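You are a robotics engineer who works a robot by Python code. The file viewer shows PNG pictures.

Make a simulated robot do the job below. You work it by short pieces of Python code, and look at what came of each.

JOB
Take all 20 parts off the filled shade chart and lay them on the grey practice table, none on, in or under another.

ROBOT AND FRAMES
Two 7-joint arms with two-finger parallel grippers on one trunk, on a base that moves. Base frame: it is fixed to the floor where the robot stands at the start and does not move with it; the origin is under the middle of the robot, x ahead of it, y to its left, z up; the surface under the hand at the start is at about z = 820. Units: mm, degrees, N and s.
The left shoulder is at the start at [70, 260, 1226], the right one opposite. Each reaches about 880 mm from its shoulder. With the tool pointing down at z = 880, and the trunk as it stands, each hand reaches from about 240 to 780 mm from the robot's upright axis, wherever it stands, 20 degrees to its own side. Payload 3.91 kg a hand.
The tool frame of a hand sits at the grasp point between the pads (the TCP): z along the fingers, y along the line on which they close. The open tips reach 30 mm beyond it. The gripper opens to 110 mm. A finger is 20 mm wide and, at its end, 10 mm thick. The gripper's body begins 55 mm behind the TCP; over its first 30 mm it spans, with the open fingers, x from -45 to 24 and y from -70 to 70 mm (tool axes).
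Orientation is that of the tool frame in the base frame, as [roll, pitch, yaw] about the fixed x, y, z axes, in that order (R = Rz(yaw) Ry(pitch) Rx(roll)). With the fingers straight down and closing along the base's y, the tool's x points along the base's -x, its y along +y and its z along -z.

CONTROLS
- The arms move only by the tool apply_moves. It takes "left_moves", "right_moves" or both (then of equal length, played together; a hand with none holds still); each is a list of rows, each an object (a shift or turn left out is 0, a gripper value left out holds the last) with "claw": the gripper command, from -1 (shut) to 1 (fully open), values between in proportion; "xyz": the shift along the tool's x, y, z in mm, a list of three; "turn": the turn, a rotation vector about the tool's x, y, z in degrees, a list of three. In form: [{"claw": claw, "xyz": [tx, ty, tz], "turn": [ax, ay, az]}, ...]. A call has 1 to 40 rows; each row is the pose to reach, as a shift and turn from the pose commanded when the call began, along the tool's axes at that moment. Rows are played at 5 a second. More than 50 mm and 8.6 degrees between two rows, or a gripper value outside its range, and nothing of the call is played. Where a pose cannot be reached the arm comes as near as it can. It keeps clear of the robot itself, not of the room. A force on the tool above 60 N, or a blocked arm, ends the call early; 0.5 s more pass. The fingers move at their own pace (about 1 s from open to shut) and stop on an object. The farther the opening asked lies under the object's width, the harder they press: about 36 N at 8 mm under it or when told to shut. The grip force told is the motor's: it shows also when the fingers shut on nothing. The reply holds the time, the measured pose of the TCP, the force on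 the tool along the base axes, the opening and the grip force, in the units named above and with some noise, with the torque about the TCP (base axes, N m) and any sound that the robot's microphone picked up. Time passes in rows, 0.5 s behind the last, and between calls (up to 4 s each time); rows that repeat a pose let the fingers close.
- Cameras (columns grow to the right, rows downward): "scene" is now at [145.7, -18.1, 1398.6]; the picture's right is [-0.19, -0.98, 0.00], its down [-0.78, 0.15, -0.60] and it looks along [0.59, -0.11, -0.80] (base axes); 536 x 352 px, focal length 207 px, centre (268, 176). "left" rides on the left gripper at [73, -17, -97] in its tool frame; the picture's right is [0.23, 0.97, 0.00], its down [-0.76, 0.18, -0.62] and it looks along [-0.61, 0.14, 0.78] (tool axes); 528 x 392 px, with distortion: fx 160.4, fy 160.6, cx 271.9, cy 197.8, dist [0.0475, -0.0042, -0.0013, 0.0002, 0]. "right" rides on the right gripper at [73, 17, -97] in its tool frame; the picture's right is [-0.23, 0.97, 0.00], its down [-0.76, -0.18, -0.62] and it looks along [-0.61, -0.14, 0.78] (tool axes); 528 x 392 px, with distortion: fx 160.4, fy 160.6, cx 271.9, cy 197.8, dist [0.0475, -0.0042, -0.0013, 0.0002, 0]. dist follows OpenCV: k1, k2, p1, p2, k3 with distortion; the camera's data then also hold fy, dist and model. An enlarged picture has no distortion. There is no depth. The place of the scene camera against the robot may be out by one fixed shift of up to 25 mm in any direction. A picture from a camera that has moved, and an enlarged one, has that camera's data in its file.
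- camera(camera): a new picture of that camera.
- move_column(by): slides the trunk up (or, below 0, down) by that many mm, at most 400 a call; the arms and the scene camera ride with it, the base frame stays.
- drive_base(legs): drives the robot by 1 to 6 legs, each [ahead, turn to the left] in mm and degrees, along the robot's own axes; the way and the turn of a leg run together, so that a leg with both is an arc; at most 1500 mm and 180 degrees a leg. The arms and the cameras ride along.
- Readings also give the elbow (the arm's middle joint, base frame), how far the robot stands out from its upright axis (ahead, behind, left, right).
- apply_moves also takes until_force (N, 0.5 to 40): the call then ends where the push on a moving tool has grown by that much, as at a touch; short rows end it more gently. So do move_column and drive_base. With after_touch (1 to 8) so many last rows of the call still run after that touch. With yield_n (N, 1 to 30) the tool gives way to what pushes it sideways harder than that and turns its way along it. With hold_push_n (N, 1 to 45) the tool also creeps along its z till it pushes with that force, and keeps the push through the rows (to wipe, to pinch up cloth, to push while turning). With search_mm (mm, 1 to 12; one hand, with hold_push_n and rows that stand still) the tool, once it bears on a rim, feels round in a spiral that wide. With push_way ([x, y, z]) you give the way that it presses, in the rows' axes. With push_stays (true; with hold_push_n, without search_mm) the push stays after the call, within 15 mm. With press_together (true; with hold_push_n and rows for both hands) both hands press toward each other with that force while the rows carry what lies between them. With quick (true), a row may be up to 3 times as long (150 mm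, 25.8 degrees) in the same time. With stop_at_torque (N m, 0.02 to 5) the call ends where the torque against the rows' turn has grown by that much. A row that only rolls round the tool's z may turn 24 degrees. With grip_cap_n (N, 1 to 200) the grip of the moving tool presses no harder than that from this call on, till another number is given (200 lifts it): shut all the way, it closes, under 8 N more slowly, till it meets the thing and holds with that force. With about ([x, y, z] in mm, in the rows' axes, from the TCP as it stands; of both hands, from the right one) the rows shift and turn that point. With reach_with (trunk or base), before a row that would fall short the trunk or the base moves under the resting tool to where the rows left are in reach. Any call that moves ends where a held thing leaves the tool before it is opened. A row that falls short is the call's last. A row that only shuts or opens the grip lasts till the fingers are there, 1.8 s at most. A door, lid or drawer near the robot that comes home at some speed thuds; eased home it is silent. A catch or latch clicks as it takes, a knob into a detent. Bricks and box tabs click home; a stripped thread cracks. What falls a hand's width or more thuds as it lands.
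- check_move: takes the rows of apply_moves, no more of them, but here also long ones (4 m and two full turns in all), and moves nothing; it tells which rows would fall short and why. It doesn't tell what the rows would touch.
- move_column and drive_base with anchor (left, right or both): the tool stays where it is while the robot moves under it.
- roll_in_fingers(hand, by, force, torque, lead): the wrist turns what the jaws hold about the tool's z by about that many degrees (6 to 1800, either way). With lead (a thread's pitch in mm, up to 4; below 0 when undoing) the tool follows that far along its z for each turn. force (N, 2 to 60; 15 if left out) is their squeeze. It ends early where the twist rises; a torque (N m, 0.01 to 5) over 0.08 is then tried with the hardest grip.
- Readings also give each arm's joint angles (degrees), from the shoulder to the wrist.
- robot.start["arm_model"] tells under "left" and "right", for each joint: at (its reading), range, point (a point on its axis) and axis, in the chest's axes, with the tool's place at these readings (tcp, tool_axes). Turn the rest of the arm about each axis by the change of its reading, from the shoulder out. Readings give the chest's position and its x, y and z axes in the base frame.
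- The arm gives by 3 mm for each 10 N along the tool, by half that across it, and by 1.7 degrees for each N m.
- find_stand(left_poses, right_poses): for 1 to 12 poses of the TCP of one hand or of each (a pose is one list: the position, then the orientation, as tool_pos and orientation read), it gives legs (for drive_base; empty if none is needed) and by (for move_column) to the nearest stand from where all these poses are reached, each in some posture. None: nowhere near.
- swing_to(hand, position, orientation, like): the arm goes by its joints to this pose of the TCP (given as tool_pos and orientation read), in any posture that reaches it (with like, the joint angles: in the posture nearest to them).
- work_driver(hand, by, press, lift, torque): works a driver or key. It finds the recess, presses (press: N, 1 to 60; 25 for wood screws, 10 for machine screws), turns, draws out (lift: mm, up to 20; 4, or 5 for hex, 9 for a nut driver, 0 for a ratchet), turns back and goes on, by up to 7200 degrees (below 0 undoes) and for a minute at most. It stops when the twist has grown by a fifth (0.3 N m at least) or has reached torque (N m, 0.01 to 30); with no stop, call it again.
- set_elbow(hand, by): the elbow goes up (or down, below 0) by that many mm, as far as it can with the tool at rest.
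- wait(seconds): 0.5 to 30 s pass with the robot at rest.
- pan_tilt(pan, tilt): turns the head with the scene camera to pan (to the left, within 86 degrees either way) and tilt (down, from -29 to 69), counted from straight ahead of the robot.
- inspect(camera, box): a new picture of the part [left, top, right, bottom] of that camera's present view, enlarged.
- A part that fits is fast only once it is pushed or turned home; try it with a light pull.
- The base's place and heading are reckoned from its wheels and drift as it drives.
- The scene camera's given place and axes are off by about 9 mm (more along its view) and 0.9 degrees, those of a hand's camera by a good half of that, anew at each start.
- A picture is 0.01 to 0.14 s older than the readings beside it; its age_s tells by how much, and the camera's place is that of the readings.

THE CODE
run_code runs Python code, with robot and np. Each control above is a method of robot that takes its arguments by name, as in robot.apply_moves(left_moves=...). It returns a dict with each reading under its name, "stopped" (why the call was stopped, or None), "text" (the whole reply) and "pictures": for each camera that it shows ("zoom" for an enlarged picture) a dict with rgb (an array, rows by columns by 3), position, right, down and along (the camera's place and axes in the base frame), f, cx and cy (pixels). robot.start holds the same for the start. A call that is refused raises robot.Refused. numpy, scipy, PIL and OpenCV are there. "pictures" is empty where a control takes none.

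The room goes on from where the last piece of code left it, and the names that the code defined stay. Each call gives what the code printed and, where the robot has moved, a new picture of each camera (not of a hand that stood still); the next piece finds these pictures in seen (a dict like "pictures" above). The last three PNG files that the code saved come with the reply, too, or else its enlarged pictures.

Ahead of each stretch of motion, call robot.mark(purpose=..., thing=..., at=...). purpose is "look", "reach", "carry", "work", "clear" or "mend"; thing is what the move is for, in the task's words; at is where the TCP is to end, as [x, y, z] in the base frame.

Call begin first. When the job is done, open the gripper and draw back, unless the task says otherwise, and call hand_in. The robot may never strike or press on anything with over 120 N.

Request:
begin()

```text
The code runs in /workdir/runs/start0.
time: 0.0
left_tool_pos: [530.0, 391.9, 1159.9]
left_orientation: [-180.0, 0.0, 180.0]
left_force: [-0.4, 0.2, 0.6]
left_torque: [-0.01, 0.0, -0.01]
left_width: 109.8
left_grip_force: 0.1
left_joint angles: [133.4, 40.2, -127.2, 90.9, -83.6, 31.5, 131.8]
left_elbow: [304.0, 486.9, 1422.9]
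right_tool_pos: [591.8, -171.8, 1160.0]
right_orientation: [180.0, 0.0, 180.0]
right_force: [-0.5, -0.6, -0.2]
right_torque: [0.02, -0.01, -0.01]
right_width: 109.8
right_grip_force: 0.0
right_joint angles: [122.6, 12.9, -114.7, 74.1, -83.6, 34.8, 146.2]
right_elbow: [393.2, -320.9, 1416.5]
trunk travel left (down, up): [-736.0, 204.0]
robot x, y, heading: [0.2, -2.1, 0.1]
stands out: [645.0, 284.0, 569.0, 398.0]
chest position: [0.6, -0.2, 1226.0]
chest axes: [[1.0, 0.0, -0.0002], [0.0, 1.0, -0.0001], [0.0002, 0.0001, 1.0]]
head pan, tilt: [-10.8, 52.8]
at 0 s; pictures: scene, right, left
```

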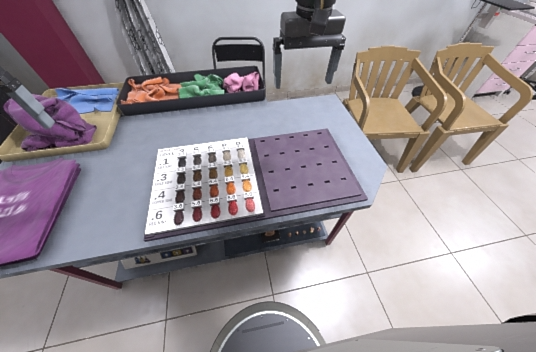

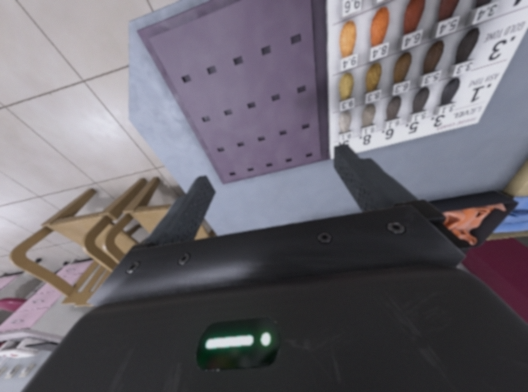

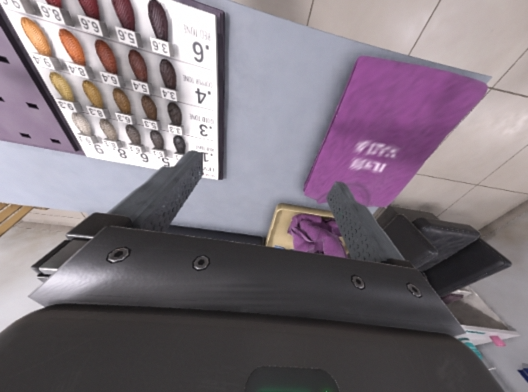

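```python
from PIL import Image
print(robot.start.keys())
for k,v in robot.start['pictures'].items():
    print(k,{a:b for a,b in v.items() if a!='rgb'})
print(robot.start['arm_model'])
z1=robot.inspect(camera='scene',box=[135,125,275,245])
print(z1['text'])
z2=robot.inspect(camera='scene',box=[165,180,225,230])
z3=robot.inspect(camera='left',box=[10,0,210,170])
print(z1['pictures']['zoom']['rgb'].shape)
```

```text
dict_keys(['stopped', 'text', 'time', 'left_tool_pos', 'left_orientation', 'left_force', 'left_torque', 'left_width', 'left_grip_force', 'left_joint angles', 'left_elbow', 'right_tool_pos', 'right_orientation', 'right_force', 'right_torque', 'right_width', 'right_grip_force', 'right_joint angles', 'right_elbow', 'trunk travel left (down, up)', 'robot x, y, heading', 'stands out', 'chest position', 'chest axes', 'head pan, tilt', 'pictures', 'arm_model'])
scene {'position': array([ 145.7,  -18.1, 1398.6]), 'right': array([-1.880e-01, -9.822e-01,  1.000e-04]), 'down': array([-0.7826,  0.1497, -0.6043]), 'along': array([ 0.5935, -0.1137, -0.7968]), 'f': 207.1, 'cx': 268.0, 'cy': 176.0, 'age_s': 0.08}
right {'position': array([ 518.8, -154.9, 1257.5]), 'right': array([2.284e-01, 9.736e-01, 1.000e-04]), 'down': array([ 0.7611, -0.1786,  0.6236]), 'along': array([ 0.6071, -0.1423, -0.7818]), 'f': 160.4, 'cx': 271.9, 'cy': 197.8, 'fy': 160.6, 'dist': array([ 0.0475, -0.0042, -0.0013,  0.0002,  0.    ]), 'model': 'radial', 'age_s': 0.09}
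left {'position': array([ 456.5,  375.2, 1256.5]), 'right': array([-0.2265,  0.974 ,  0.0012]), 'down': array([0.7628, 0.1766, 0.622 ]), 'along': array([ 0.6056,  0.1418, -0.783 ]), 'f': 160.4, 'cx': 271.9, 'cy': 197.8, 'fy': 160.6, 'dist': array([ 0.0475, -0.0042, -0.0013,  0.0002,  0.    ]), 'model': 'radial', 'age_s': 0.073}
{'left': {'at': [133.37, 40.22, -127.15, 90.95, -83.65, 31.53, 131.79], 'range': [[-66.0, 170.0], [-23.0, 147.0], [-147.0, 147.0], [2.0, 144.0], [-84.0, 84.0], [-115.0, 115.0], [-172.0, 172.0]], 'point': [[69.8, 187.7, 0.1], [69.8, 260.0, 0.1], [132.8, 333.3, 59.7], [304.2, 485.5, 196.0], [502.8, 361.5, 190.3], [529.8, 391.7, 124.2], [529.8, 391.7, 69.2]], 'axis': [[0.0, -1.0, -0.0001], [-0.6869, -0.0001, 0.7268], [-0.555, -0.6456, -0.5245], [0.264, 0.4613, -0.8471], [-0.5679, -0.6355, -0.5231], [-0.7456, 0.6664, -0.0001], [-0.0002, 0.0, 1.0]], 'slides': [False, False, False, False, False, False, False], 'tcp': [529.8, 391.7, -65.8], 'tool_axes': [[-1.0, 0.0, -0.0002], [0.0, 1.0, 0.0], [0.0002, 0.0, -1.0]]}, 'right': {'at': [122.57, 12.88, -114.73, 74.12, -83.65, 34.85, 146.2], 'range': [[-66.0, 170.0], [-23.0, 147.0], [-147.0, 147.0], [2.0, 144.0], [-84.0, 84.0], [-115.0, 115.0], [-172.0, 172.0]], 'point': [[69.8, -187.9, 0.1], [69.8, -260.3, 0.1], [163.0, -285.6, 59.6], [392.9, -317.2, 191.1], [554.5, -147.9, 187.8], [591.4, -172.5, 124.2], [591.4, -172.5, 69.2]], 'axis': [[0.0, -1.0, -0.0001], [0.5384, 0.0001, -0.8427], [0.8215, -0.223, 0.5249], [-0.4105, 0.4077, 0.8156], [0.6818, -0.4568, 0.5714], [0.5564, 0.8309, 0.0003], [0.0002, 0.0002, -1.0]], 'slides': [False, False, False, False, False, False, False], 'tcp': [591.4, -172.5, -65.8], 'tool_axes': [[-1.0, 0.0001, -0.0002], [0.0001, 1.0, 0.0002], [0.0002, 0.0002, -1.0]]}}
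2.93 times; it has an f, cx and cy of its own
(352, 536, 3)
at 0 s; pictures: 002_zoom.png, 003_zoom.png, 004_zoom.png
```

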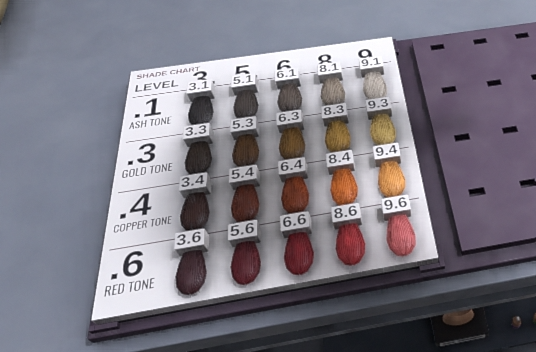

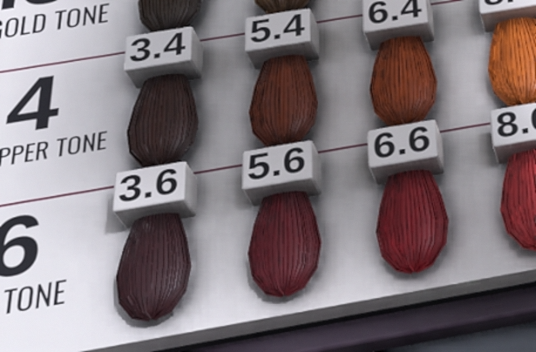

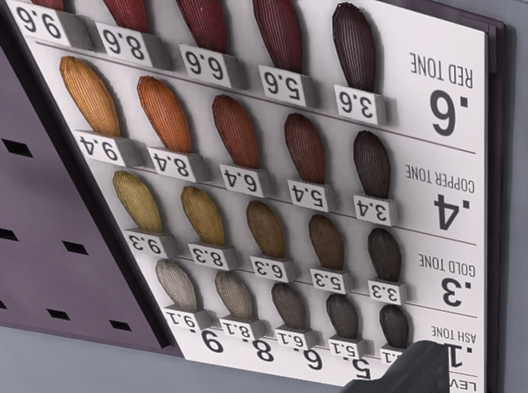

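```python
za=robot.inspect(camera='scene',box=[240,115,390,225])
zb=robot.inspect(camera='scene',box=[0,60,400,322])
zc=robot.inspect(camera='right',box=[300,0,528,170])
```

```text
at 0 s; pictures: 005_zoom.png, 006_zoom.png, 007_zoom.png
```

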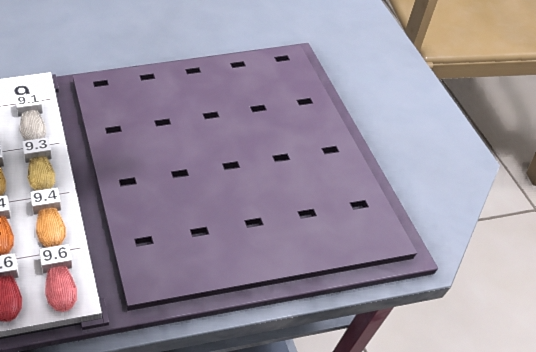

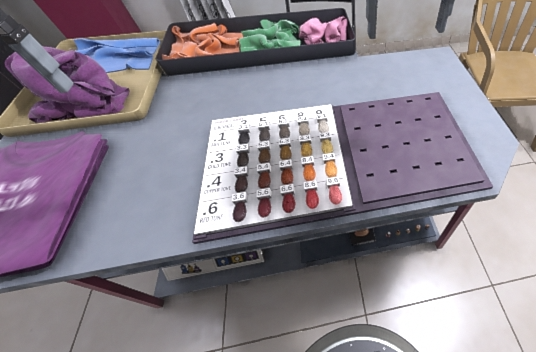

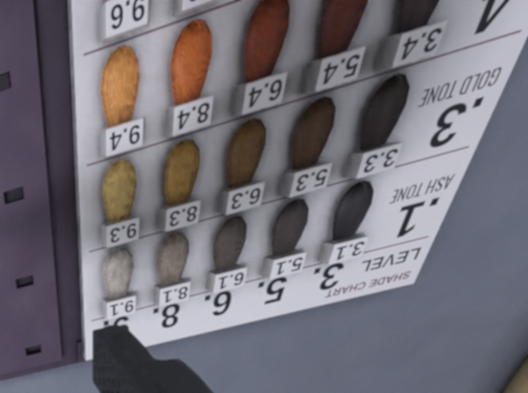

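```python
import cv2
from scipy.spatial.transform import Rotation as Rot
def camR(p): return np.array([p['right'],p['down'],p['along']],float)
def Kof(p): return np.array([[p['f'],0,p['cx']],[0,p.get('fy',p['f']),p['cy']],[0,0,1.]])
def proj(p,P):
    P=np.asarray(P,float); sh=P.shape[:-1]
    c=(P.reshape(-1,3)-p['position'])@camR(p).T
    x=c[:,0]/c[:,2]; y=c[:,1]/c[:,2]
    if 'dist' in p and p['dist'] is not None:
        k1,k2,p1,p2,k3=p['dist']; r2=x*x+y*y
        rad=1+k1*r2+k2*r2**2+k3*r2**3
        x,y=x*rad+2*p1*x*y+p2*(r2+2*x*x), y*rad+p1*(r2+2*y*y)+2*p2*x*y
        x=np.where(r2>8,1e4,x)
    x=np.where(c[:,2]<=0,1e4,x)
    return np.stack([x*p['f']+p['cx'],y*p.get('fy',p['f'])+p['cy']],-1).reshape(*sh,2)
def ray(p,u,v):
    if 'dist' in p and p['dist'] is not None:
        xy=cv2.undistortPointsIter(np.array([[[u,v]]],float),Kof(p),np.array(p['dist'],float),None,None,(3,100,1e-9))[0,0]
    else: xy=[(u-p['cx'])/p['f'],(v-p['cy'])/p.get('fy',p['f'])]
    d=np.array([xy[0],xy[1],1.])@camR(p); return d/np.linalg.norm(d)
def onz(p,u,v,z):
    d=ray(p,u,v); return p['position']+d*(z-p['position'][2])/d[2]
def tri(obs):
    A=np.zeros((3,3));b=np.zeros(3)
    for p,u,v in obs:
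        d=ray(p,u,v);M=np.eye(3)-np.outer(d,d);A+=M;b+=M@p['position']
    X=np.linalg.solve(A,b)
    return X,[round(float(np.linalg.norm(np.cross(X-p['position'],ray(p,u,v)))),1) for p,u,v in obs]
def topdown(p,z,xr,yr,s=2,grid=50):
    xs=np.arange(xr[1],xr[0],-1/s); ys=np.arange(yr[1],yr[0],-1/s)
    X,Y=np.meshgrid(xs,ys,indexing='ij')
    uv=proj(p,np.stack([X,Y,np.full_like(X,z)],-1)).astype(np.float32)
    im=cv2.remap(np.ascontiguousarray(p['rgb']),uv[...,0],uv[...,1],cv2.INTER_CUBIC)
    if grid: im=addgrid(im,xr,yr,s,grid)
    return im
def addgrid(im,xr,yr,s,grid):
    o=im.copy()
    for x in range(int(np.ceil(xr[0]/grid)*grid),int(xr[1])+1,grid):
        r=int(round((xr[1]-x)*s)); cv2.line(o,(0,r),(im.shape[1],r),(0,255,0),1)
    for y in range(int(np.ceil(yr[0]/grid)*grid),int(yr[1])+1,grid):
        c=int(round((yr[1]-y)*s)); cv2.line(o,(c,0),(c,im.shape[0]),(0,255,0),1)
    im=cv2.addWeighted(im,.7,o,.3,0)
    for x in range(int(np.ceil(xr[0]/grid)*grid),int(xr[1])+1,grid):
        r=int(round((xr[1]-x)*s)); cv2.putText(im,str(x),(2,r-2),0,.4,(255,255,0),1)
    for y in range(int(np.ceil(yr[0]/grid)*grid),int(yr[1])+1,grid):
        c=int(round((yr[1]-y)*s)); cv2.putText(im,str(y),(c+2,12),0,.4,(255,255,0),1)
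    return im
def save(im,n): Image.fromarray(im).save(n)
S=z1['pictures']['zoom'];L=z3['pictures']['zoom'];Rr=zc['pictures']['zoom']
print({a:b for a,b in S.items() if a!='rgb'})
print({a:b for a,b in L.items() if a!='rgb'})
pts={'9.4':[(386,151),(100,149),(121,137)],'8.4':[(339,158),(175,166),(192,117)],'6.4':[(292,165),(244,182),(265,95)],'5.4':[(243,173),(310,196),(341,72)],'3.4':[(193,181),(372,210),(419,48)],
'9.3':[(378,105),(144,244),(121,232)],'3.3':[(196,130),(386,290),(376,159)],'9.1':[(371,62),(181,320),(120,308)],'6.1':[(286,74),(298,347),(231,279)]}
for k,(a,b,c) in pts.items():
    print(k,tri([(S,*a),(L,*b),(Rr,*c)]), tri([(L,*b),(Rr,*c)]))
save(topdown(robot.start['pictures']['scene'],820,(300,1100),(-550,800),0.8,100),'td.png')
```

```text
{'position': array([ 145.7,  -18.1, 1398.6]), 'right': array([-1.880e-01, -9.822e-01,  1.000e-04]), 'down': array([-0.7826,  0.1497, -0.6043]), 'along': array([ 0.5935, -0.1137, -0.7968]), 'f': 607.5, 'cx': 452.8, 'cy': 149.6, 'age_s': 0.08}
{'position': array([ 456.5,  375.2, 1256.5]), 'right': array([-0.2265,  0.974 ,  0.0012]), 'down': array([0.7628, 0.1766, 0.622 ]), 'along': array([ 0.6056,  0.1418, -0.783 ]), 'f': 392.7, 'cx': 616.0, 'cy': 454.1, 'age_s': 0.073}
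9.4 (array([550.91178513, -20.00387117, 866.43421998]), [2.9, 2.5, 3.4]) (array([550.05712418, -19.00010907, 864.60742537]), [2.4, 2.4])
8.4 (array([550.66309003,  31.72761477, 866.19209681]), [3.6, 2.5, 3.1]) (array([549.59088946,  33.18390917, 864.18638944]), [1.9, 1.9])
6.4 (array([549.97267726,  82.14005994, 866.68253763]), [3.9, 2.7, 3.2]) (array([548.72724691,  83.80733169, 864.52275005]), [1.8, 1.8])
5.4 (array([548.73511605, 132.82573075, 866.77123201]), [3.8, 2.4, 2.9]) (array([547.44484195, 134.03735936, 864.25611802]), [1.4, 1.4])
3.4 (array([547.57119213, 182.63495145, 867.14338388]), [3.7, 1.7, 3.3]) (array([546.40088898, 182.94746879, 864.02843398]), [1.3, 1.3])
9.3 (array([618.29773363, -18.16288291, 867.85283527]), [3.4, 2.7, 3.7]) (array([617.60525391, -16.44927117, 866.5816398 ]), [2.6, 2.6])
3.3 (array([614.11333252, 183.77697735, 866.39081177]), [7.2, 3.3, 6.6]) (array([612.45025696, 184.7309452 , 860.69714282]), [2.9, 2.9])
9.1 (array([687.19614444, -16.55941022, 868.5343017 ]), [5.1, 3.3, 4.8]) (array([686.24921317, -14.10058049, 866.57053179]), [3.0, 3.0])
6.1 (array([688.91297108,  87.23021039, 865.55734055]), [5.7, 6.4, 8.8]) (array([687.69297189,  90.21866388, 863.67341703]), [7.0, 7.0])
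at 0 s; pictures: td.png
```

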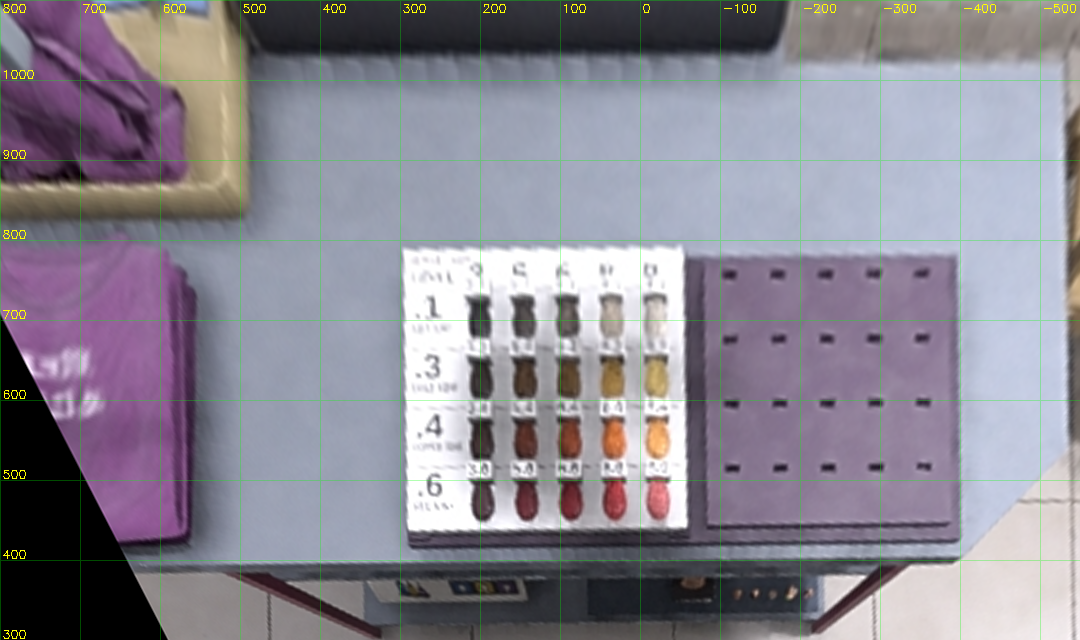

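```python
def zoomat(cam,u,v,k=6):
    W,H=(536,352) if cam=='scene' else (528,392)
    w,h=W/k,H/k
    l=min(max(u-w/2,0),W-w); t=min(max(v-h/2,0),H-h)
    return robot.inspect(camera=cam,box=[int(l),int(t),int(l+w),int(t+h)])['pictures']['zoom']
def tiles(cam,z,xr,yr,k=6,step=90):
    p=robot.camera(camera=cam)['pictures'][cam]; H,W=p['rgb'].shape[:2]
    out=[]
    nx=max(1,int(np.ceil((xr[1]-xr[0])/step))); ny=max(1,int(np.ceil((yr[1]-yr[0])/step)))
    for i in range(nx):
        for j in range(ny):
            P=[xr[0]+(i+.5)*(xr[1]-xr[0])/nx,yr[0]+(j+.5)*(yr[1]-yr[0])/ny,z]
            u,v=proj(p,P)
            if -20<u<W+20 and -20<v<H+20: out.append(zoomat(cam,u,v,k))
    return out
def mosaic(ts,z,xr,yr,s=3,grid=50):
    xs=np.arange(xr[1],xr[0],-1/s); ys=np.arange(yr[1],yr[0],-1/s)
    X,Y=np.meshgrid(xs,ys,indexing='ij'); P=np.stack([X,Y,np.full_like(X,z)],-1)
    acc=np.zeros(X.shape+(3,));ws=np.zeros(X.shape)
    for p in ts:
        H,W=p['rgb'].shape[:2]
        uv=proj(p,P).astype(np.float32)
        w=np.clip(np.minimum(np.minimum(uv[...,0],W-1-uv[...,0]),np.minimum(uv[...,1],H-1-uv[...,1])),0,None)
        im=cv2.remap(np.ascontiguousarray(p['rgb']),uv[...,0],uv[...,1],cv2.INTER_CUBIC)
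        acc+=im*w[...,None];ws+=w
    im=(acc/np.maximum(ws,1e-6)[...,None]).astype(np.uint8)
    return addgrid(im,xr,yr,s,grid) if grid else im
XR,YR=(400,780),(-80,310)
TS=tiles('scene',860,XR,YR);TL=tiles('left',860,XR,YR);TR=tiles('right',860,XR,YR)
for n,t in (('s',TS),('l',TL),('r',TR)): save(mosaic(t,865,XR,YR,2.5),n+'.png')
```

```text
at 0 s; pictures: s.png, l.png, r.png
```

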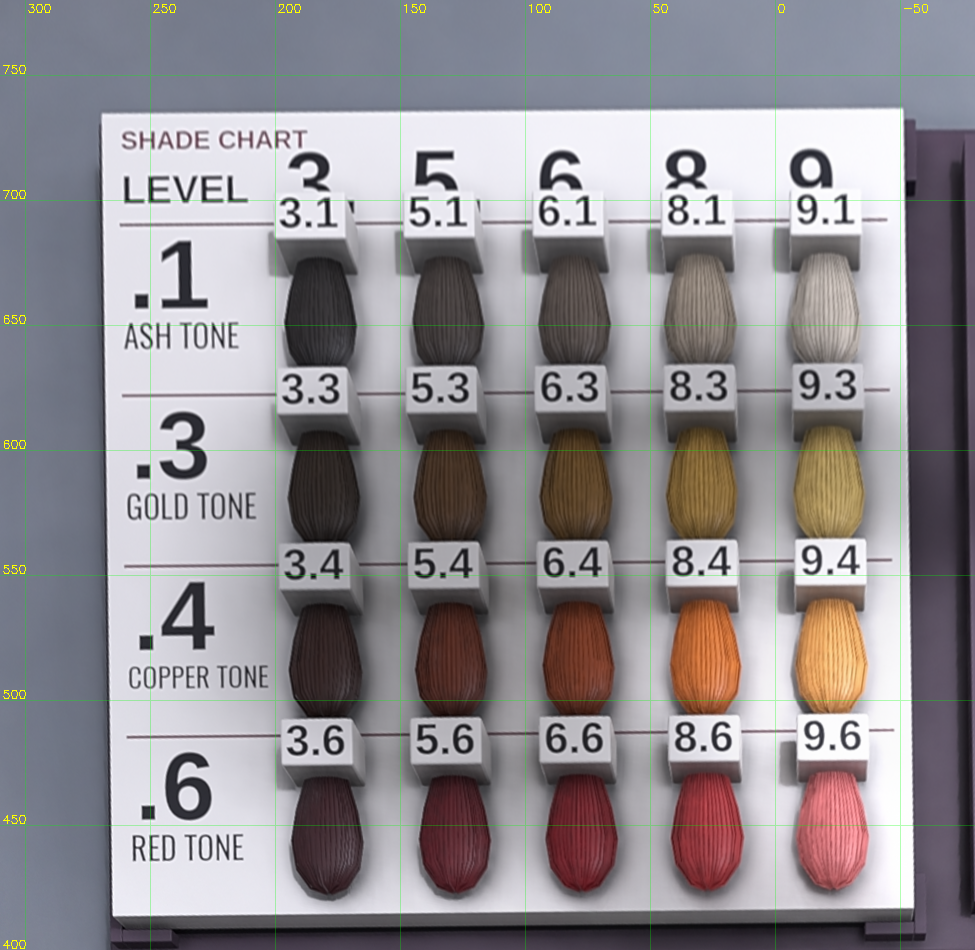

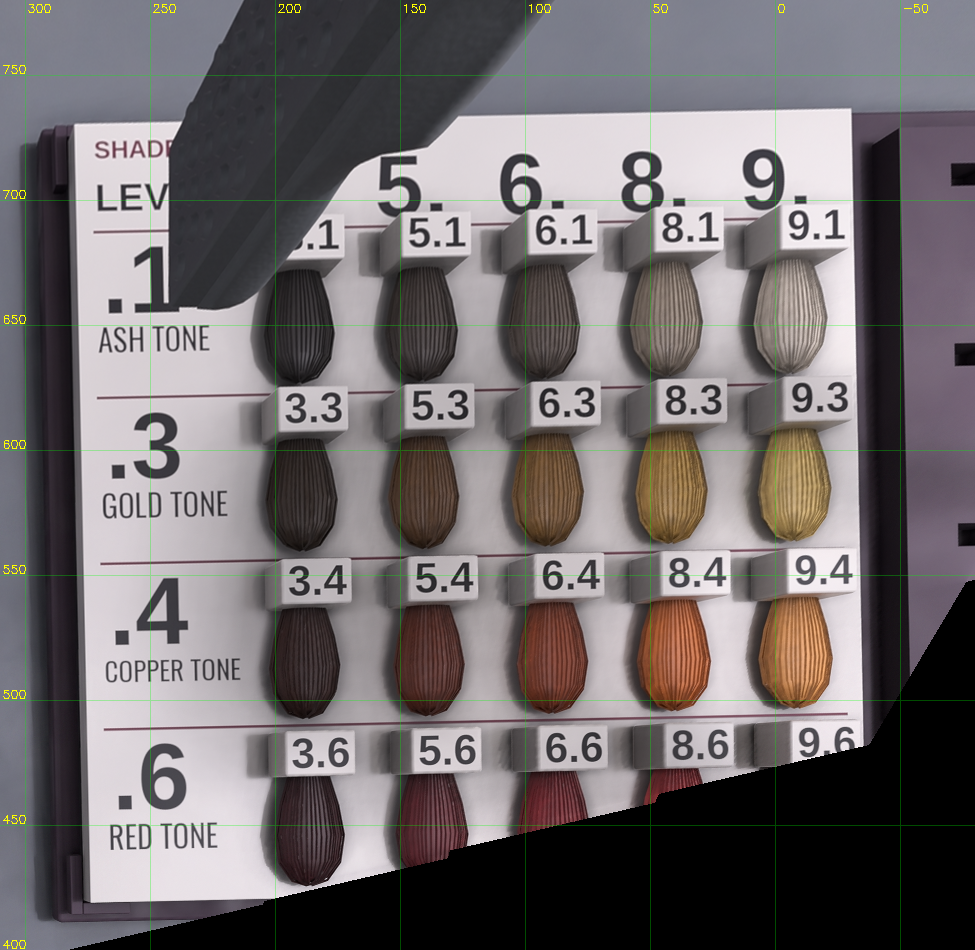

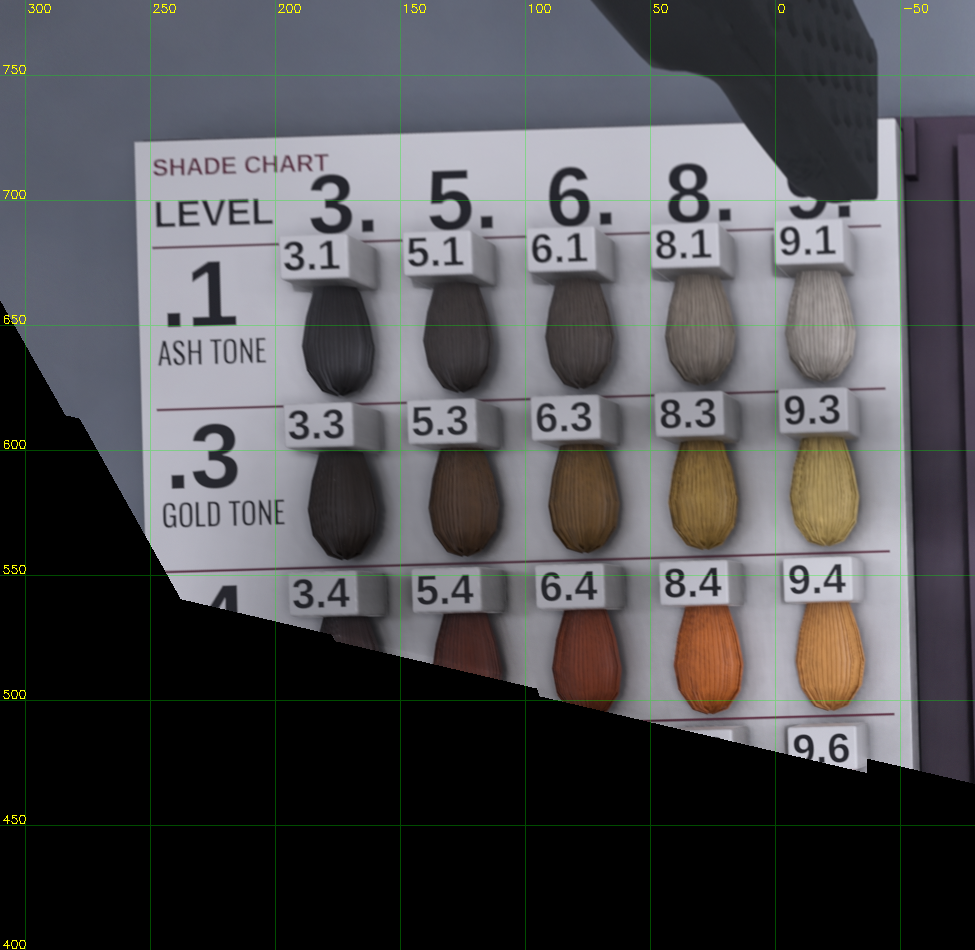

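```python
from scipy.optimize import least_squares
MS={n:mosaic(t,865,XR,YR,2.5,0) for n,t in (('scene',TS),('left',TL),('right',TR))}
G={n:cv2.cvtColor(m,cv2.COLOR_RGB2GRAY).astype(np.float32) for n,m in MS.items()}
def match(a,b,c,hw,hh,off=(0,0),sr=25):
    t=a[c[1]-hh:c[1]+hh+1,c[0]-hw:c[0]+hw+1]
    x0=c[0]+off[0]-hw-sr;y0=c[1]+off[1]-hh-sr
    w=b[y0:y0+2*(hh+sr)+1,x0:x0+2*(hw+sr)+1]
    r=cv2.matchTemplate(w,t,cv2.TM_CCOEFF_NORMED); _,m,_,l=cv2.minMaxLoc(r)
    dx=dy=0
    if 0<l[0]<r.shape[1]-1 and 0<l[1]<r.shape[0]-1:
        a1,a2,a3=r[l[1],l[0]-1:l[0]+2]; dx=.5*(a1-a3)/(a1-2*a2+a3)
        a1,a2,a3=r[l[1]-1:l[1]+2,l[0]]; dy=.5*(a1-a3)/(a1-2*a2+a3)
    return (x0+l[0]+hw+dx,y0+l[1]+hh+dy),m
ROWS=['6','4','3','1'];COLS=['3','5','6','8','9']
cen={}
for i,(r,(u0,v0,u1,v1)) in enumerate(zip(ROWS,[(316,742,833,737),(314,566,830,562),(312,390,828,387),(310,214,825,212)])):
    for j,c in enumerate(COLS): cen[(i,j)]=(u0+(u1-u0)*j/4,v0+(v1-v0)*j/4)
def m2w(uv,z=865,xr=XR,yr=YR,s=2.5): return np.array([xr[1]-uv[1]/s,yr[1]-uv[0]/s,z])
P0={'scene':TS[0],'left':TL[0],'right':TR[0]}
OBS=[] # cam, picture, key, world pt on the ray
for k,c in cen.items():
    OBS.append(('scene',P0['scene'],k,m2w(c)))
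    ci=(int(round(c[0])),int(round(c[1])))
    for n,off in (('left',(0,15)),('right',(0,25))):
        uv,m=match(G['scene'],G[n],ci,32,19,off)
        if m>0.8: OBS.append((n,P0[n],k,m2w((uv[0]+c[0]-ci[0],uv[1]+c[1]-ci[1]))))
        else: print('skip',k,n,round(m,2))
pf={'ash':((182,336),58,16),'gold':((190,506),66,16),'d3':((172,446),38,36),'d1':((172,276),38,36),'d4':((172,616),38,36),'d6':((172,788),38,36),'red':((187,847),58,16),'shade':((150,140),30,12),'n5':((434,170),24,20),'n6':((560,169),24,20),'n8':((686,168),24,20),'n9':((811,167),24,20)}
for k,(c,hw,hh) in pf.items():
    OBS.append(('scene',P0['scene'],k,m2w(c)))
    for n,off in (('left',(-35,0)),('right',(20,18))):
        uv,m=match(G['scene'],G[n],c,hw,hh,off)
        if m>0.8: OBS.append((n,P0[n],k,m2w(uv)))
        else: print('skip',k,n,round(m,2))
CAMS=['scene','left','right']
def corr(p,e):
    R=camR(p); q=dict(p); q['position']=p['position']+e[:3]@R
    R2=Rot.from_rotvec(np.radians(e[3:6])).as_matrix().T@R
    q['right'],q['down'],q['along']=R2; return q
def gridpt(g,i,j):
    a=np.radians(g[2]); d=np.array([i*g[3],-j*g[4]])
    return np.array([g[0]+d[0]*np.cos(a)-d[1]*np.sin(a),g[1]+d[0]*np.sin(a)+d[1]*np.cos(a),g[5]])
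def BA(extra=None):
    keys=sorted({o[2] for o in OBS if isinstance(o[2],str)})
    x0=np.r_[np.zeros(18),482,183,1,69,51,865,845,np.concatenate([[o[3][:2] for o in OBS if o[2]==k][0] for k in keys])]
    def res(x):
        r=[]
        for n,p,k,W in OBS:
            q=corr(p,x[6*CAMS.index(n):][:6])
            X=np.r_[x[25+2*keys.index(k):][:2],x[24]] if isinstance(k,str) else gridpt(x[18:24],*k)
            a=camR(p)@(W-p['position']); b=camR(q)@(X-q['position'])
            r+=list((a/np.linalg.norm(a)-b/np.linalg.norm(b))/0.0008)
        sig=np.r_[[12]*3,[.6]*3,[3]*3,[.35]*3,[3]*3,[.35]*3]
        r+=list(x[:18]/sig)
        if extra: r+=list(extra(x))
        return np.array(r)
    s=least_squares(res,x0); cov=np.linalg.inv(s.jac.T@s.jac)
    np.set_printoptions(precision=2,suppress=True)
    print('rms',np.sqrt(np.mean(s.fun**2))); print(s.x[:18].reshape(3,6)); print(s.x[18:25],np.sqrt(np.diag(cov))[18:25])
    return s.x
sol=BA()
fl=robot.inspect(camera='left',box=[130,130,250,240]); fl2=robot.inspect(camera='left',box=[300,160,420,270])
```

```text
skip (0, 0) right 0.0
skip (0, 1) right 0.0
skip (0, 2) right 0.0
skip (0, 3) right 0.19
skip (0, 4) left 0.38
skip (0, 4) right 0.5
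skip (3, 0) left 0.53
skip ash left 0.69
skip ash right 0.46
skip gold left 0.64
skip gold right 0.4
skip d1 left 0.66
skip d4 right 0.22
skip d6 right 0.0
skip red left 0.67
skip red right 0.0
skip n9 right 0.31
rms 0.20732284561169104
[[-7.8   4.13 13.32  0.06 -0.01 -0.63]
 [ 0.37 -2.3   1.89  0.08  0.02 -0.11]
 [-0.55  2.67 -2.64 -0.08  0.01  0.39]]
[477.27 183.52   1.25  68.12  50.01 866.94 850.79] [2.3  2.25 0.21 0.59 0.41 4.16 4.33]
at 0 s; pictures: 078_zoom.png, 079_zoom.png
```

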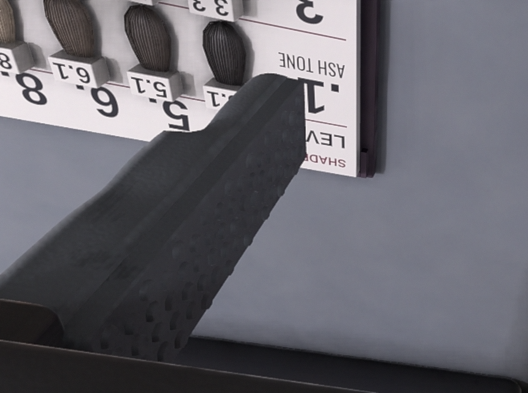

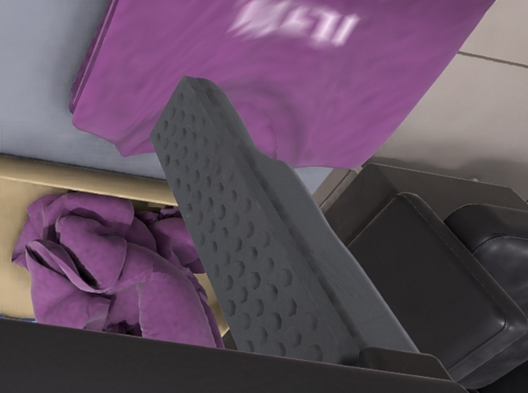

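```python
E={n:sol[6*i:6*i+6].copy() for i,n in enumerate(CAMS)}
xr,yr=(360,860),(230,680)
TS2=tiles('scene',825,xr,yr,4,130);TL2=tiles('left',825,xr,yr,4,130)
save(mosaic([corr(t,E['scene']) for t in TS2],828,xr,yr,2),'s.png')
save(mosaic([corr(t,E['left']) for t in TL2],828,xr,yr,2),'l.png')
u,v=proj(robot.start['pictures']['scene'],[415,270,840])
save(cv2.resize(zoomat('scene',u,v,8)['rgb'],None,fx=1.5,fy=1.5,interpolation=cv2.INTER_CUBIC),'c.png')
def Rof(o): return Rot.from_euler('xyz',o,degrees=True)
def rel(p0,R0,p,R):
    return {'xyz':[float(v) for v in R0.inv().apply(np.array(p,float)-p0)],'turn':[float(v) for v in np.degrees((R0.inv()*R).as_rotvec())]}
st=robot.start
for h,ps in (('left',[(477,183,885),(481,-16,885),(681,188,885),(683,88,885),(685,-12,885),(480,510,865),(720,510,865),(780,340,865)]),('right',[(481,-16,885),(480,34,885),(685,-12,885),(684,38,885),(820,-200,865)])):
    for p in ps:
        r=robot.check_move(**{h+'_moves':[rel(np.array(st[h+'_tool_pos']),Rof(st[h+'_orientation']),p,Rof([180,0,181.2]))]})
        print(h,p,r['text'])
```

```text
left (477, 183, 885) every row is in reach
left (481, -16, 885) left hand would fall short: row 1 (row 1: joint 5, 7 at its end (1 is at the shoulder); short by 207.0 mm and 0.0 degrees; another posture of the arm reaches the last pose; with reach_with the robot looks for a place from which the rows are in reach)
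left (681, 188, 885) every row is in reach
left (683, 88, 885) every row is in reach
left (685, -12, 885) left hand would fall short: row 1 (row 1: joint 3 at its end (1 is at the shoulder); short by 53.0 mm and 0.0 degrees; another posture of the arm reaches the last pose; with reach_with the robot looks for a place from which the rows are in reach)
left (480, 510, 865) every row is in reach
left (720, 510, 865) left hand would fall short: row 1 (row 1: joint 3 at its end (1 is at the shoulder); short by 91.0 mm and 0.0 degrees; no clear posture reaches the last pose from here; it does with the base 100.0 mm ahead and 0.0 to the left; it does with the tool turned by [22.0, -21.0, 0.0] degrees about the base axes; with reach_with the robot looks for a place from which the rows are in reach)
left (780, 340, 865) left hand would fall short: row 1 (row 1: joint 3 at its end (1 is at the shoulder); short by 118.0 mm and 0.0 degrees; no clear posture reaches the last pose from here; it does with the base 100.0 mm ahead and 0.0 to the left; with reach_with the robot looks for a place from which the rows are in reach)
right (481, -16, 885) right hand would fall short: row 1 (row 1: joint 5, 7 at its end (1 is at the shoulder); short by 72.0 mm and 0.0 degrees; another posture of the arm reaches the last pose; with reach_with the robot looks for a place from which the rows are in reach)
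right (480, 34, 885) right hand would fall short: row 1 (row 1: joint 5, 7 at its end (1 is at the shoulder); short by 91.0 mm and 0.0 degrees; another posture of the arm reaches the last pose; with reach_with the robot looks for a place from which the rows are in reach)
right (685, -12, 885) right hand would fall short: row 1 (row 1: joint 3 at its end (1 is at the shoulder); short by 45.0 mm and 0.0 degrees; another posture of the arm reaches the last pose; with reach_with the robot looks for a place from which the rows are in reach)
right (684, 38, 885) right hand would fall short: row 1 (row 1: joint 2, 3 at its end (1 is at the shoulder); short by 76.0 mm and 0.0 degrees; the last pose is in reach with the trunk moved by -50.0 mm; with reach_with the robot looks for a place from which the rows are in reach)
right (820, -200, 865) right hand would fall short: row 1 (row 1: joint 3 at its end (1 is at the shoulder); short by 185.0 mm and 0.0 degrees; no clear posture reaches the last pose from here; it does with the base 200.0 mm ahead and 0.0 to the left; with reach_with the robot looks for a place from which the rows are in reach)
at 0 s; pictures: scene, s.png, l.png, c.png
```

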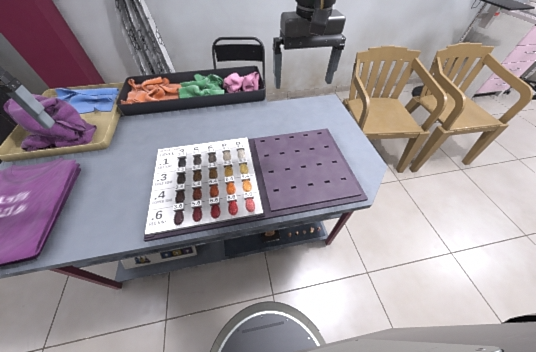

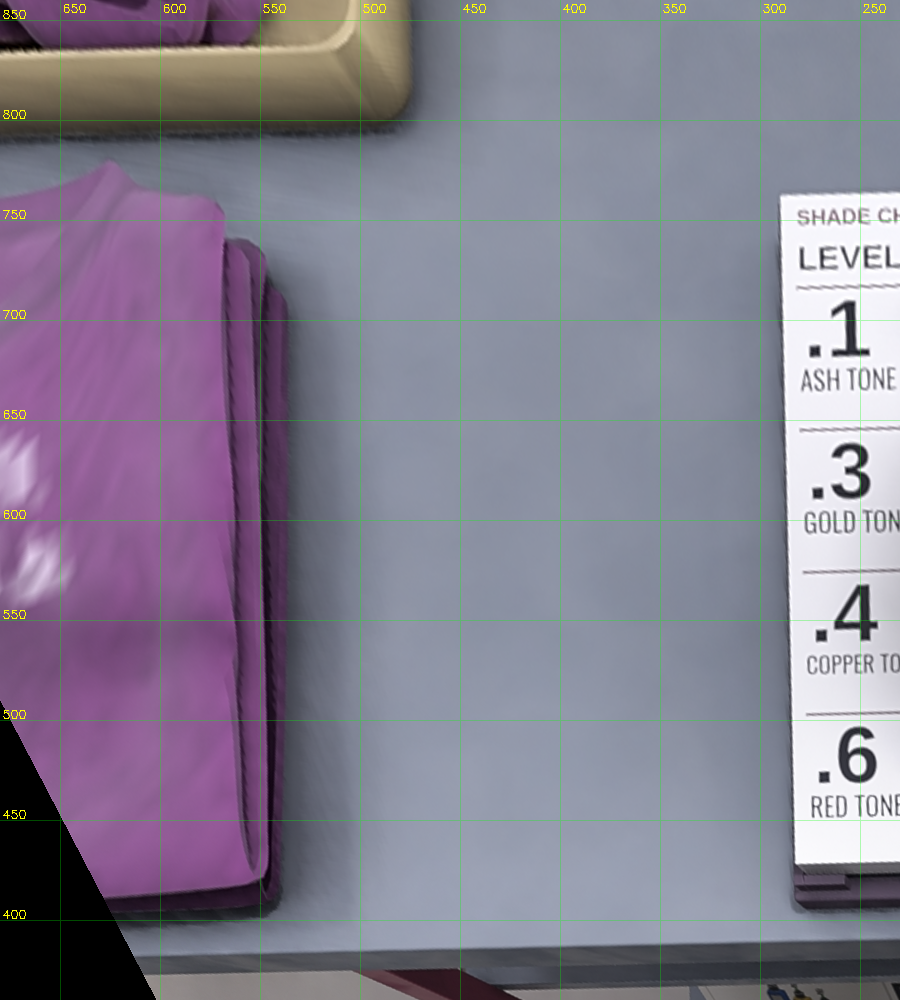

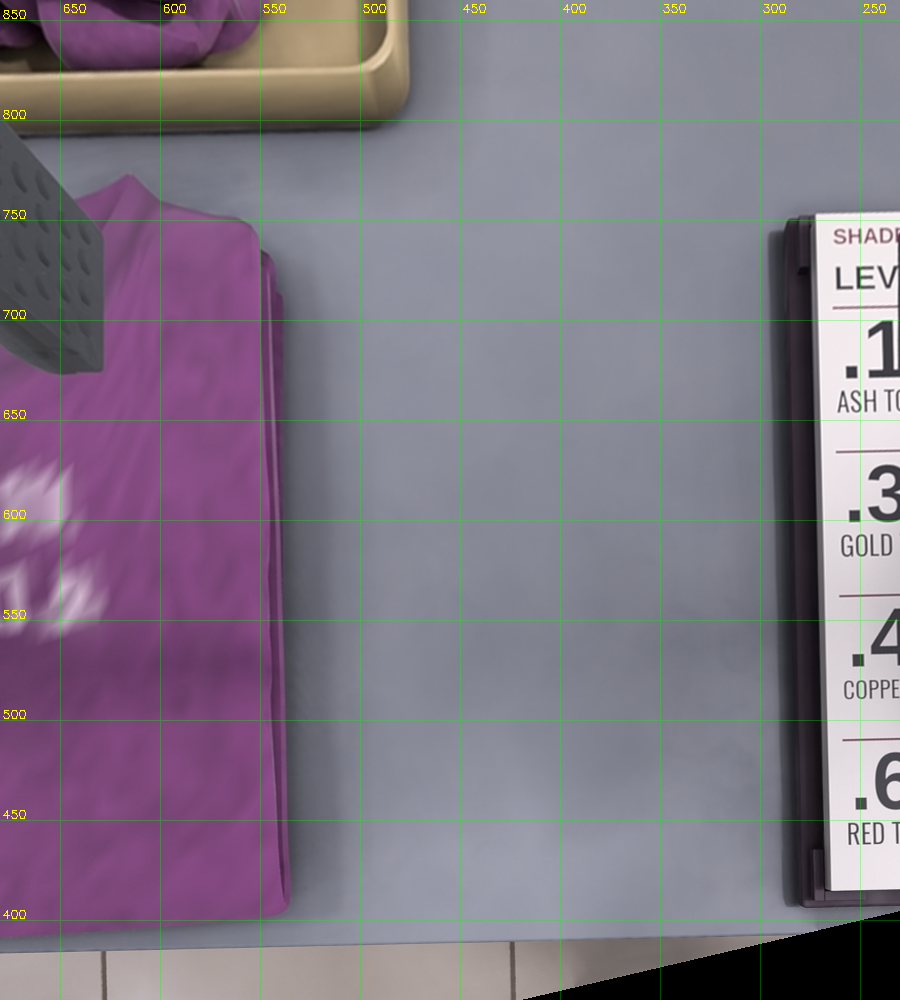

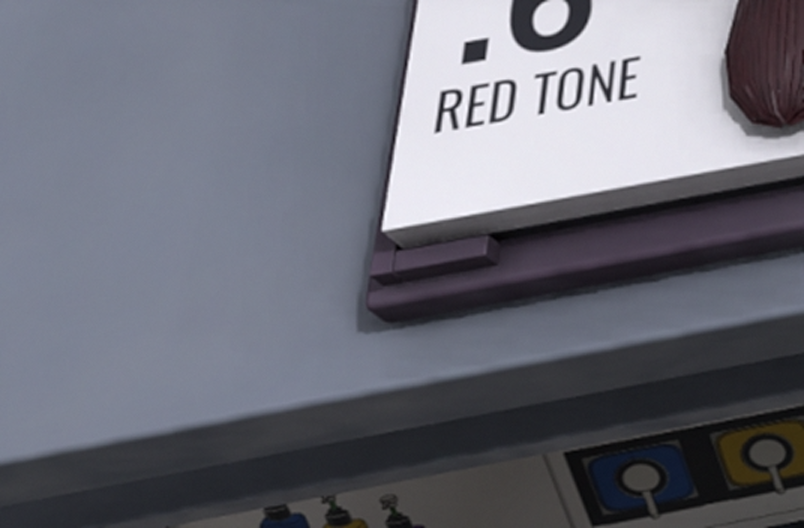

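```python
AM=st['arm_model']
def fk(h,q):
    m=AM[h]; R=np.eye(3); t=np.zeros(3); pts=[]
    for i in range(7):
        a=np.array(m['axis'][i]); p=np.array(m['point'][i]); pts.append(R@p+t)
        th=np.radians(q[i]-m['at'][i]); a=a/np.linalg.norm(a)
        K=np.array([[0,-a[2],a[1]],[a[2],0,-a[0]],[-a[1],a[0],0]])
        Ri=np.eye(3)+np.sin(th)*K+(1-np.cos(th))*K@K
        t=t+R@(p-Ri@p); R=R@Ri
    return R@np.array(m['tcp'])+t, R@np.array(m['tool_axes']).T, pts
def ik(h,p,Rm,q0,chest,w=0.3):
    rg=np.array(AM[h]['range']); mid=rg.mean(1); hw=(rg[:,1]-rg[:,0])/2
    def f(q):
        P,R,_=fk(h,q)
        return np.r_[P+chest-p,np.degrees(Rot.from_matrix(R@Rm.T).as_rotvec())*5,w*((q-mid)/hw)**4]
    s=least_squares(f,np.clip(q0,rg[:,0]+.01,rg[:,1]-.01),bounds=(rg[:,0],rg[:,1]),max_nfev=150)
    return s.x,np.linalg.norm(s.fun[:6]),fk(h,s.x)[2][3]+chest
np.set_printoptions(precision=1,suppress=True,linewidth=160)
ps=[(477,183,885),(481,-16,885),(481,-16,930),(681,188,885),(685,-12,885),(470,500,865),(470,330,865),(720,500,865),(780,450,865)]
for yaw in (181,):
  for ch in ([0,0,1226],[0,0,1100],[70,0,1226],[70,0,1126],[70,0,1050]):
    print('yaw',yaw,'chest',ch)
    q=np.array(AM['left']['at'],float)
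    for p in ps:
        q2,e,el=ik('left',np.array(p),Rof([180,0,yaw]).as_matrix(),q,np.array(ch),3)
        print(p,q2,round(e,1),el)
print(robot.find_stand(left_poses=[list(p)+[180,0,181] for p in ps])['text'])
```

```text
yaw 181 chest [0, 0, 1226]
(477, 183, 885) [  91.1   25.9 -108.3  107.8  -72.7   -4.4  172. ] 0.2 [ 423.1  399.  1223.5]
(481, -16, 885) [ 82.6  -2.7 -94.8  79.6 -84.   -5.3 172. ] 12.6 [ 442.9  211.1 1175.3]
(481, -16, 930) [ 89.   -2.9 -95.8  80.5 -84.    2.  172. ] 22.7 [ 446.1  210.  1216.7]
(681, 188, 885) [  89.3    1.3 -123.7   34.2  -68.9   27.   129.2] 0.1 [ 448.5  242.7 1204.7]
(685, -12, 885) [  88.2  -22.5 -147.    23.8  -52.4   47.   156.7] 25.6 [ 412.1   99.7 1189.7]
(470, 500, 865) [  92.1   62.6 -114.1   93.3  -67.7   -0.3  121.4] 0.0 [ 269.6  582.8 1220.8]
(470, 330, 865) [  92.5   45.6 -115.4  108.5  -67.    -5.6  152.4] 0.0 [ 355.   510.6 1225.6]
(720, 500, 865) [  84.1   20.2 -147.    17.8  -48.    49.1  114.5] 40.9 [ 426.2  374.9 1163.5]
(780, 450, 865) [  84.1   15.4 -147.    16.7  -44.    47.3  121.7] 72.9 [ 434.5  344.  1162.3]
yaw 181 chest [0, 0, 1100]
(477, 183, 885) [102.   28.2 -97.7 110.8 -84.   10.2 172. ] 12.5 [ 411.1  411.7 1168.4]
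(481, -16, 885) [101.1  -3.7 -97.6  81.  -84.   15.1 172. ] 31.9 [ 439.2  205.  1168.4]
(481, -16, 930) [107.8  -4.2 -98.6  80.8 -84.   22.  172. ] 31.9 [ 428.3  201.9 1210.7]
(681, 188, 885) [ 104.9    3.  -130.    46.1  -70.7   37.5  135.3] 0.1 [ 441.3  256.  1178.5]
(685, -12, 885) [ 102.5  -22.3 -147.    30.   -56.5   56.8  157. ] 19.0 [ 410.9  100.5 1149.1]
(470, 500, 865) [ 120.1   61.6 -129.9  100.   -75.    11.4  126. ] 0.0 [ 253.4  581.6 1183.9]
(470, 330, 865) [ 115.2   45.1 -122.9  116.2  -69.4    9.5  158.8] 0.0 [ 335.2  509.7 1206.8]
(720, 500, 865) [  97.5   21.  -147.    23.1  -62.6   50.3  105.2] 38.8 [ 429.5  379.8 1121.7]
(780, 450, 865) [  96.5   15.9 -147.    21.5  -56.6   49.8  114. ] 68.7 [ 439.   347.3 1115.9]
yaw 181 chest [70, 0, 1226]
(477, 183, 885) [ 79.   32.3 -92.6 117.3 -84.   -9.7 172. ] 33.3 [ 469.7  436.2 1160.9]
(481, -16, 885) [ 79.4  -1.2 -93.5  86.5 -84.   -5.4 172. ] 58.2 [ 510.7  221.5 1154.7]
(481, -16, 930) [ 86.7  -1.8 -94.6  87.  -84.    3.1 172. ] 69.5 [ 516.3  217.2 1202.2]
(681, 188, 885) [  92.7   15.6 -114.6   70.5  -68.2   10.2  147.4] 0.0 [ 512.1  334.4 1230.8]
(685, -12, 885) [  89.   -16.3 -118.6   37.2  -71.2   21.6  148.4] 0.1 [ 495.   127.5 1205.3]
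(470, 500, 865) [  91.1   72.2 -112.6  107.8  -69.3   -6.1  125.4] 0.0 [ 283.2  611.5 1217. ]
(470, 330, 865) [  92.8   50.3 -117.7  123.6  -67.3  -12.2  161.4] 0.1 [ 403.1  533.6 1224.7]
(720, 500, 865) [  86.1   24.9 -136.9   25.1  -60.6   40.7  103.8] 0.2 [ 489.7  400.1 1180. ]
(780, 450, 865) [  84.7   16.5 -147.    19.3  -50.9   49.2  116.7] 22.5 [ 503.5  351.4 1166.6]
yaw 181 chest [70, 0, 1126]
(477, 183, 885) [ 95.6  33.6 -94.  120.2 -84.    7.7 172. ] 52.8 [ 470.7  443.7 1156.4]
(481, -16, 885) [ 96.2  -3.1 -96.1  86.7 -84.   13.7 172. ] 78.0 [ 514.1  208.9 1163.8]
(481, -16, 930) [104.2  -4.2 -97.4  86.2 -84.   22.  172. ] 80.2 [ 504.4  201.4 1214.5]
(681, 188, 885) [ 106.1   15.7 -119.4   76.8  -69.    20.6  152. ] 0.0 [ 501.1  336.1 1214.5]
(685, -12, 885) [ 102.2  -14.2 -120.5   48.   -72.    31.   155. ] 0.1 [ 495.2  141.1 1187. ]
(470, 500, 865) [ 120.3   72.2 -128.7  114.2  -77.6    4.2  130.4] 0.1 [ 269.3  612.9 1179.6]
(470, 330, 865) [ 113.4   50.  -123.6  131.3  -68.9    1.4  168.1] 0.1 [ 387.7  533.4 1215.1]
(720, 500, 865) [  98.7   27.9 -135.9   33.9  -70.7   38.5  100.6] 0.1 [ 483.7  418.  1156.3]
(780, 450, 865) [  95.4   17.2 -147.    23.8  -62.4   50.9  109.6] 19.2 [ 507.1  355.6 1135.2]
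yaw 181 chest [70, 0, 1050]
(477, 183, 885) [109.4  32.6 -96.2 119.7 -84.   20.9 172. ] 56.1 [ 457.1  438.1 1158.5]
(481, -16, 885) [109.7  -5.  -98.2  85.7 -84.   27.5 172. ] 79.3 [ 493.7  196.6 1172.2]
(481, -16, 930) [117.5  -5.8 -99.4  84.9 -84.   35.  172. ] 74.5 [ 473.3  191.1 1218. ]
(681, 188, 885) [ 115.7   14.2 -123.1   77.3  -69.7   29.9  152.1] 0.0 [ 483.5  327.8 1196.6]
(685, -12, 885) [ 111.7  -15.4 -125.2   49.3  -71.5   42.2  156. ] 0.1 [ 479.1  135.1 1166. ]
(470, 500, 865) [ 139.8   68.8 -139.   115.4  -82.    14.   131.3] 0.1 [ 258.1  605.4 1154.3]
(470, 330, 865) [ 127.9   49.3 -125.4  133.   -70.1   13.9  169.5] 0.1 [ 360.4  530.6 1199.4]
(720, 500, 865) [ 107.6   25.8 -146.3   36.   -72.4   47.9  100.9] 0.2 [ 479.5  409.2 1130.9]
(780, 450, 865) [ 103.4   17.5 -147.    26.7  -70.    51.5  105. ] 24.9 [ 501.9  357.6 1109.5]
legs: [[225.0, 0.0]]
by: -400.0
at 0 s; pictures: scene
```

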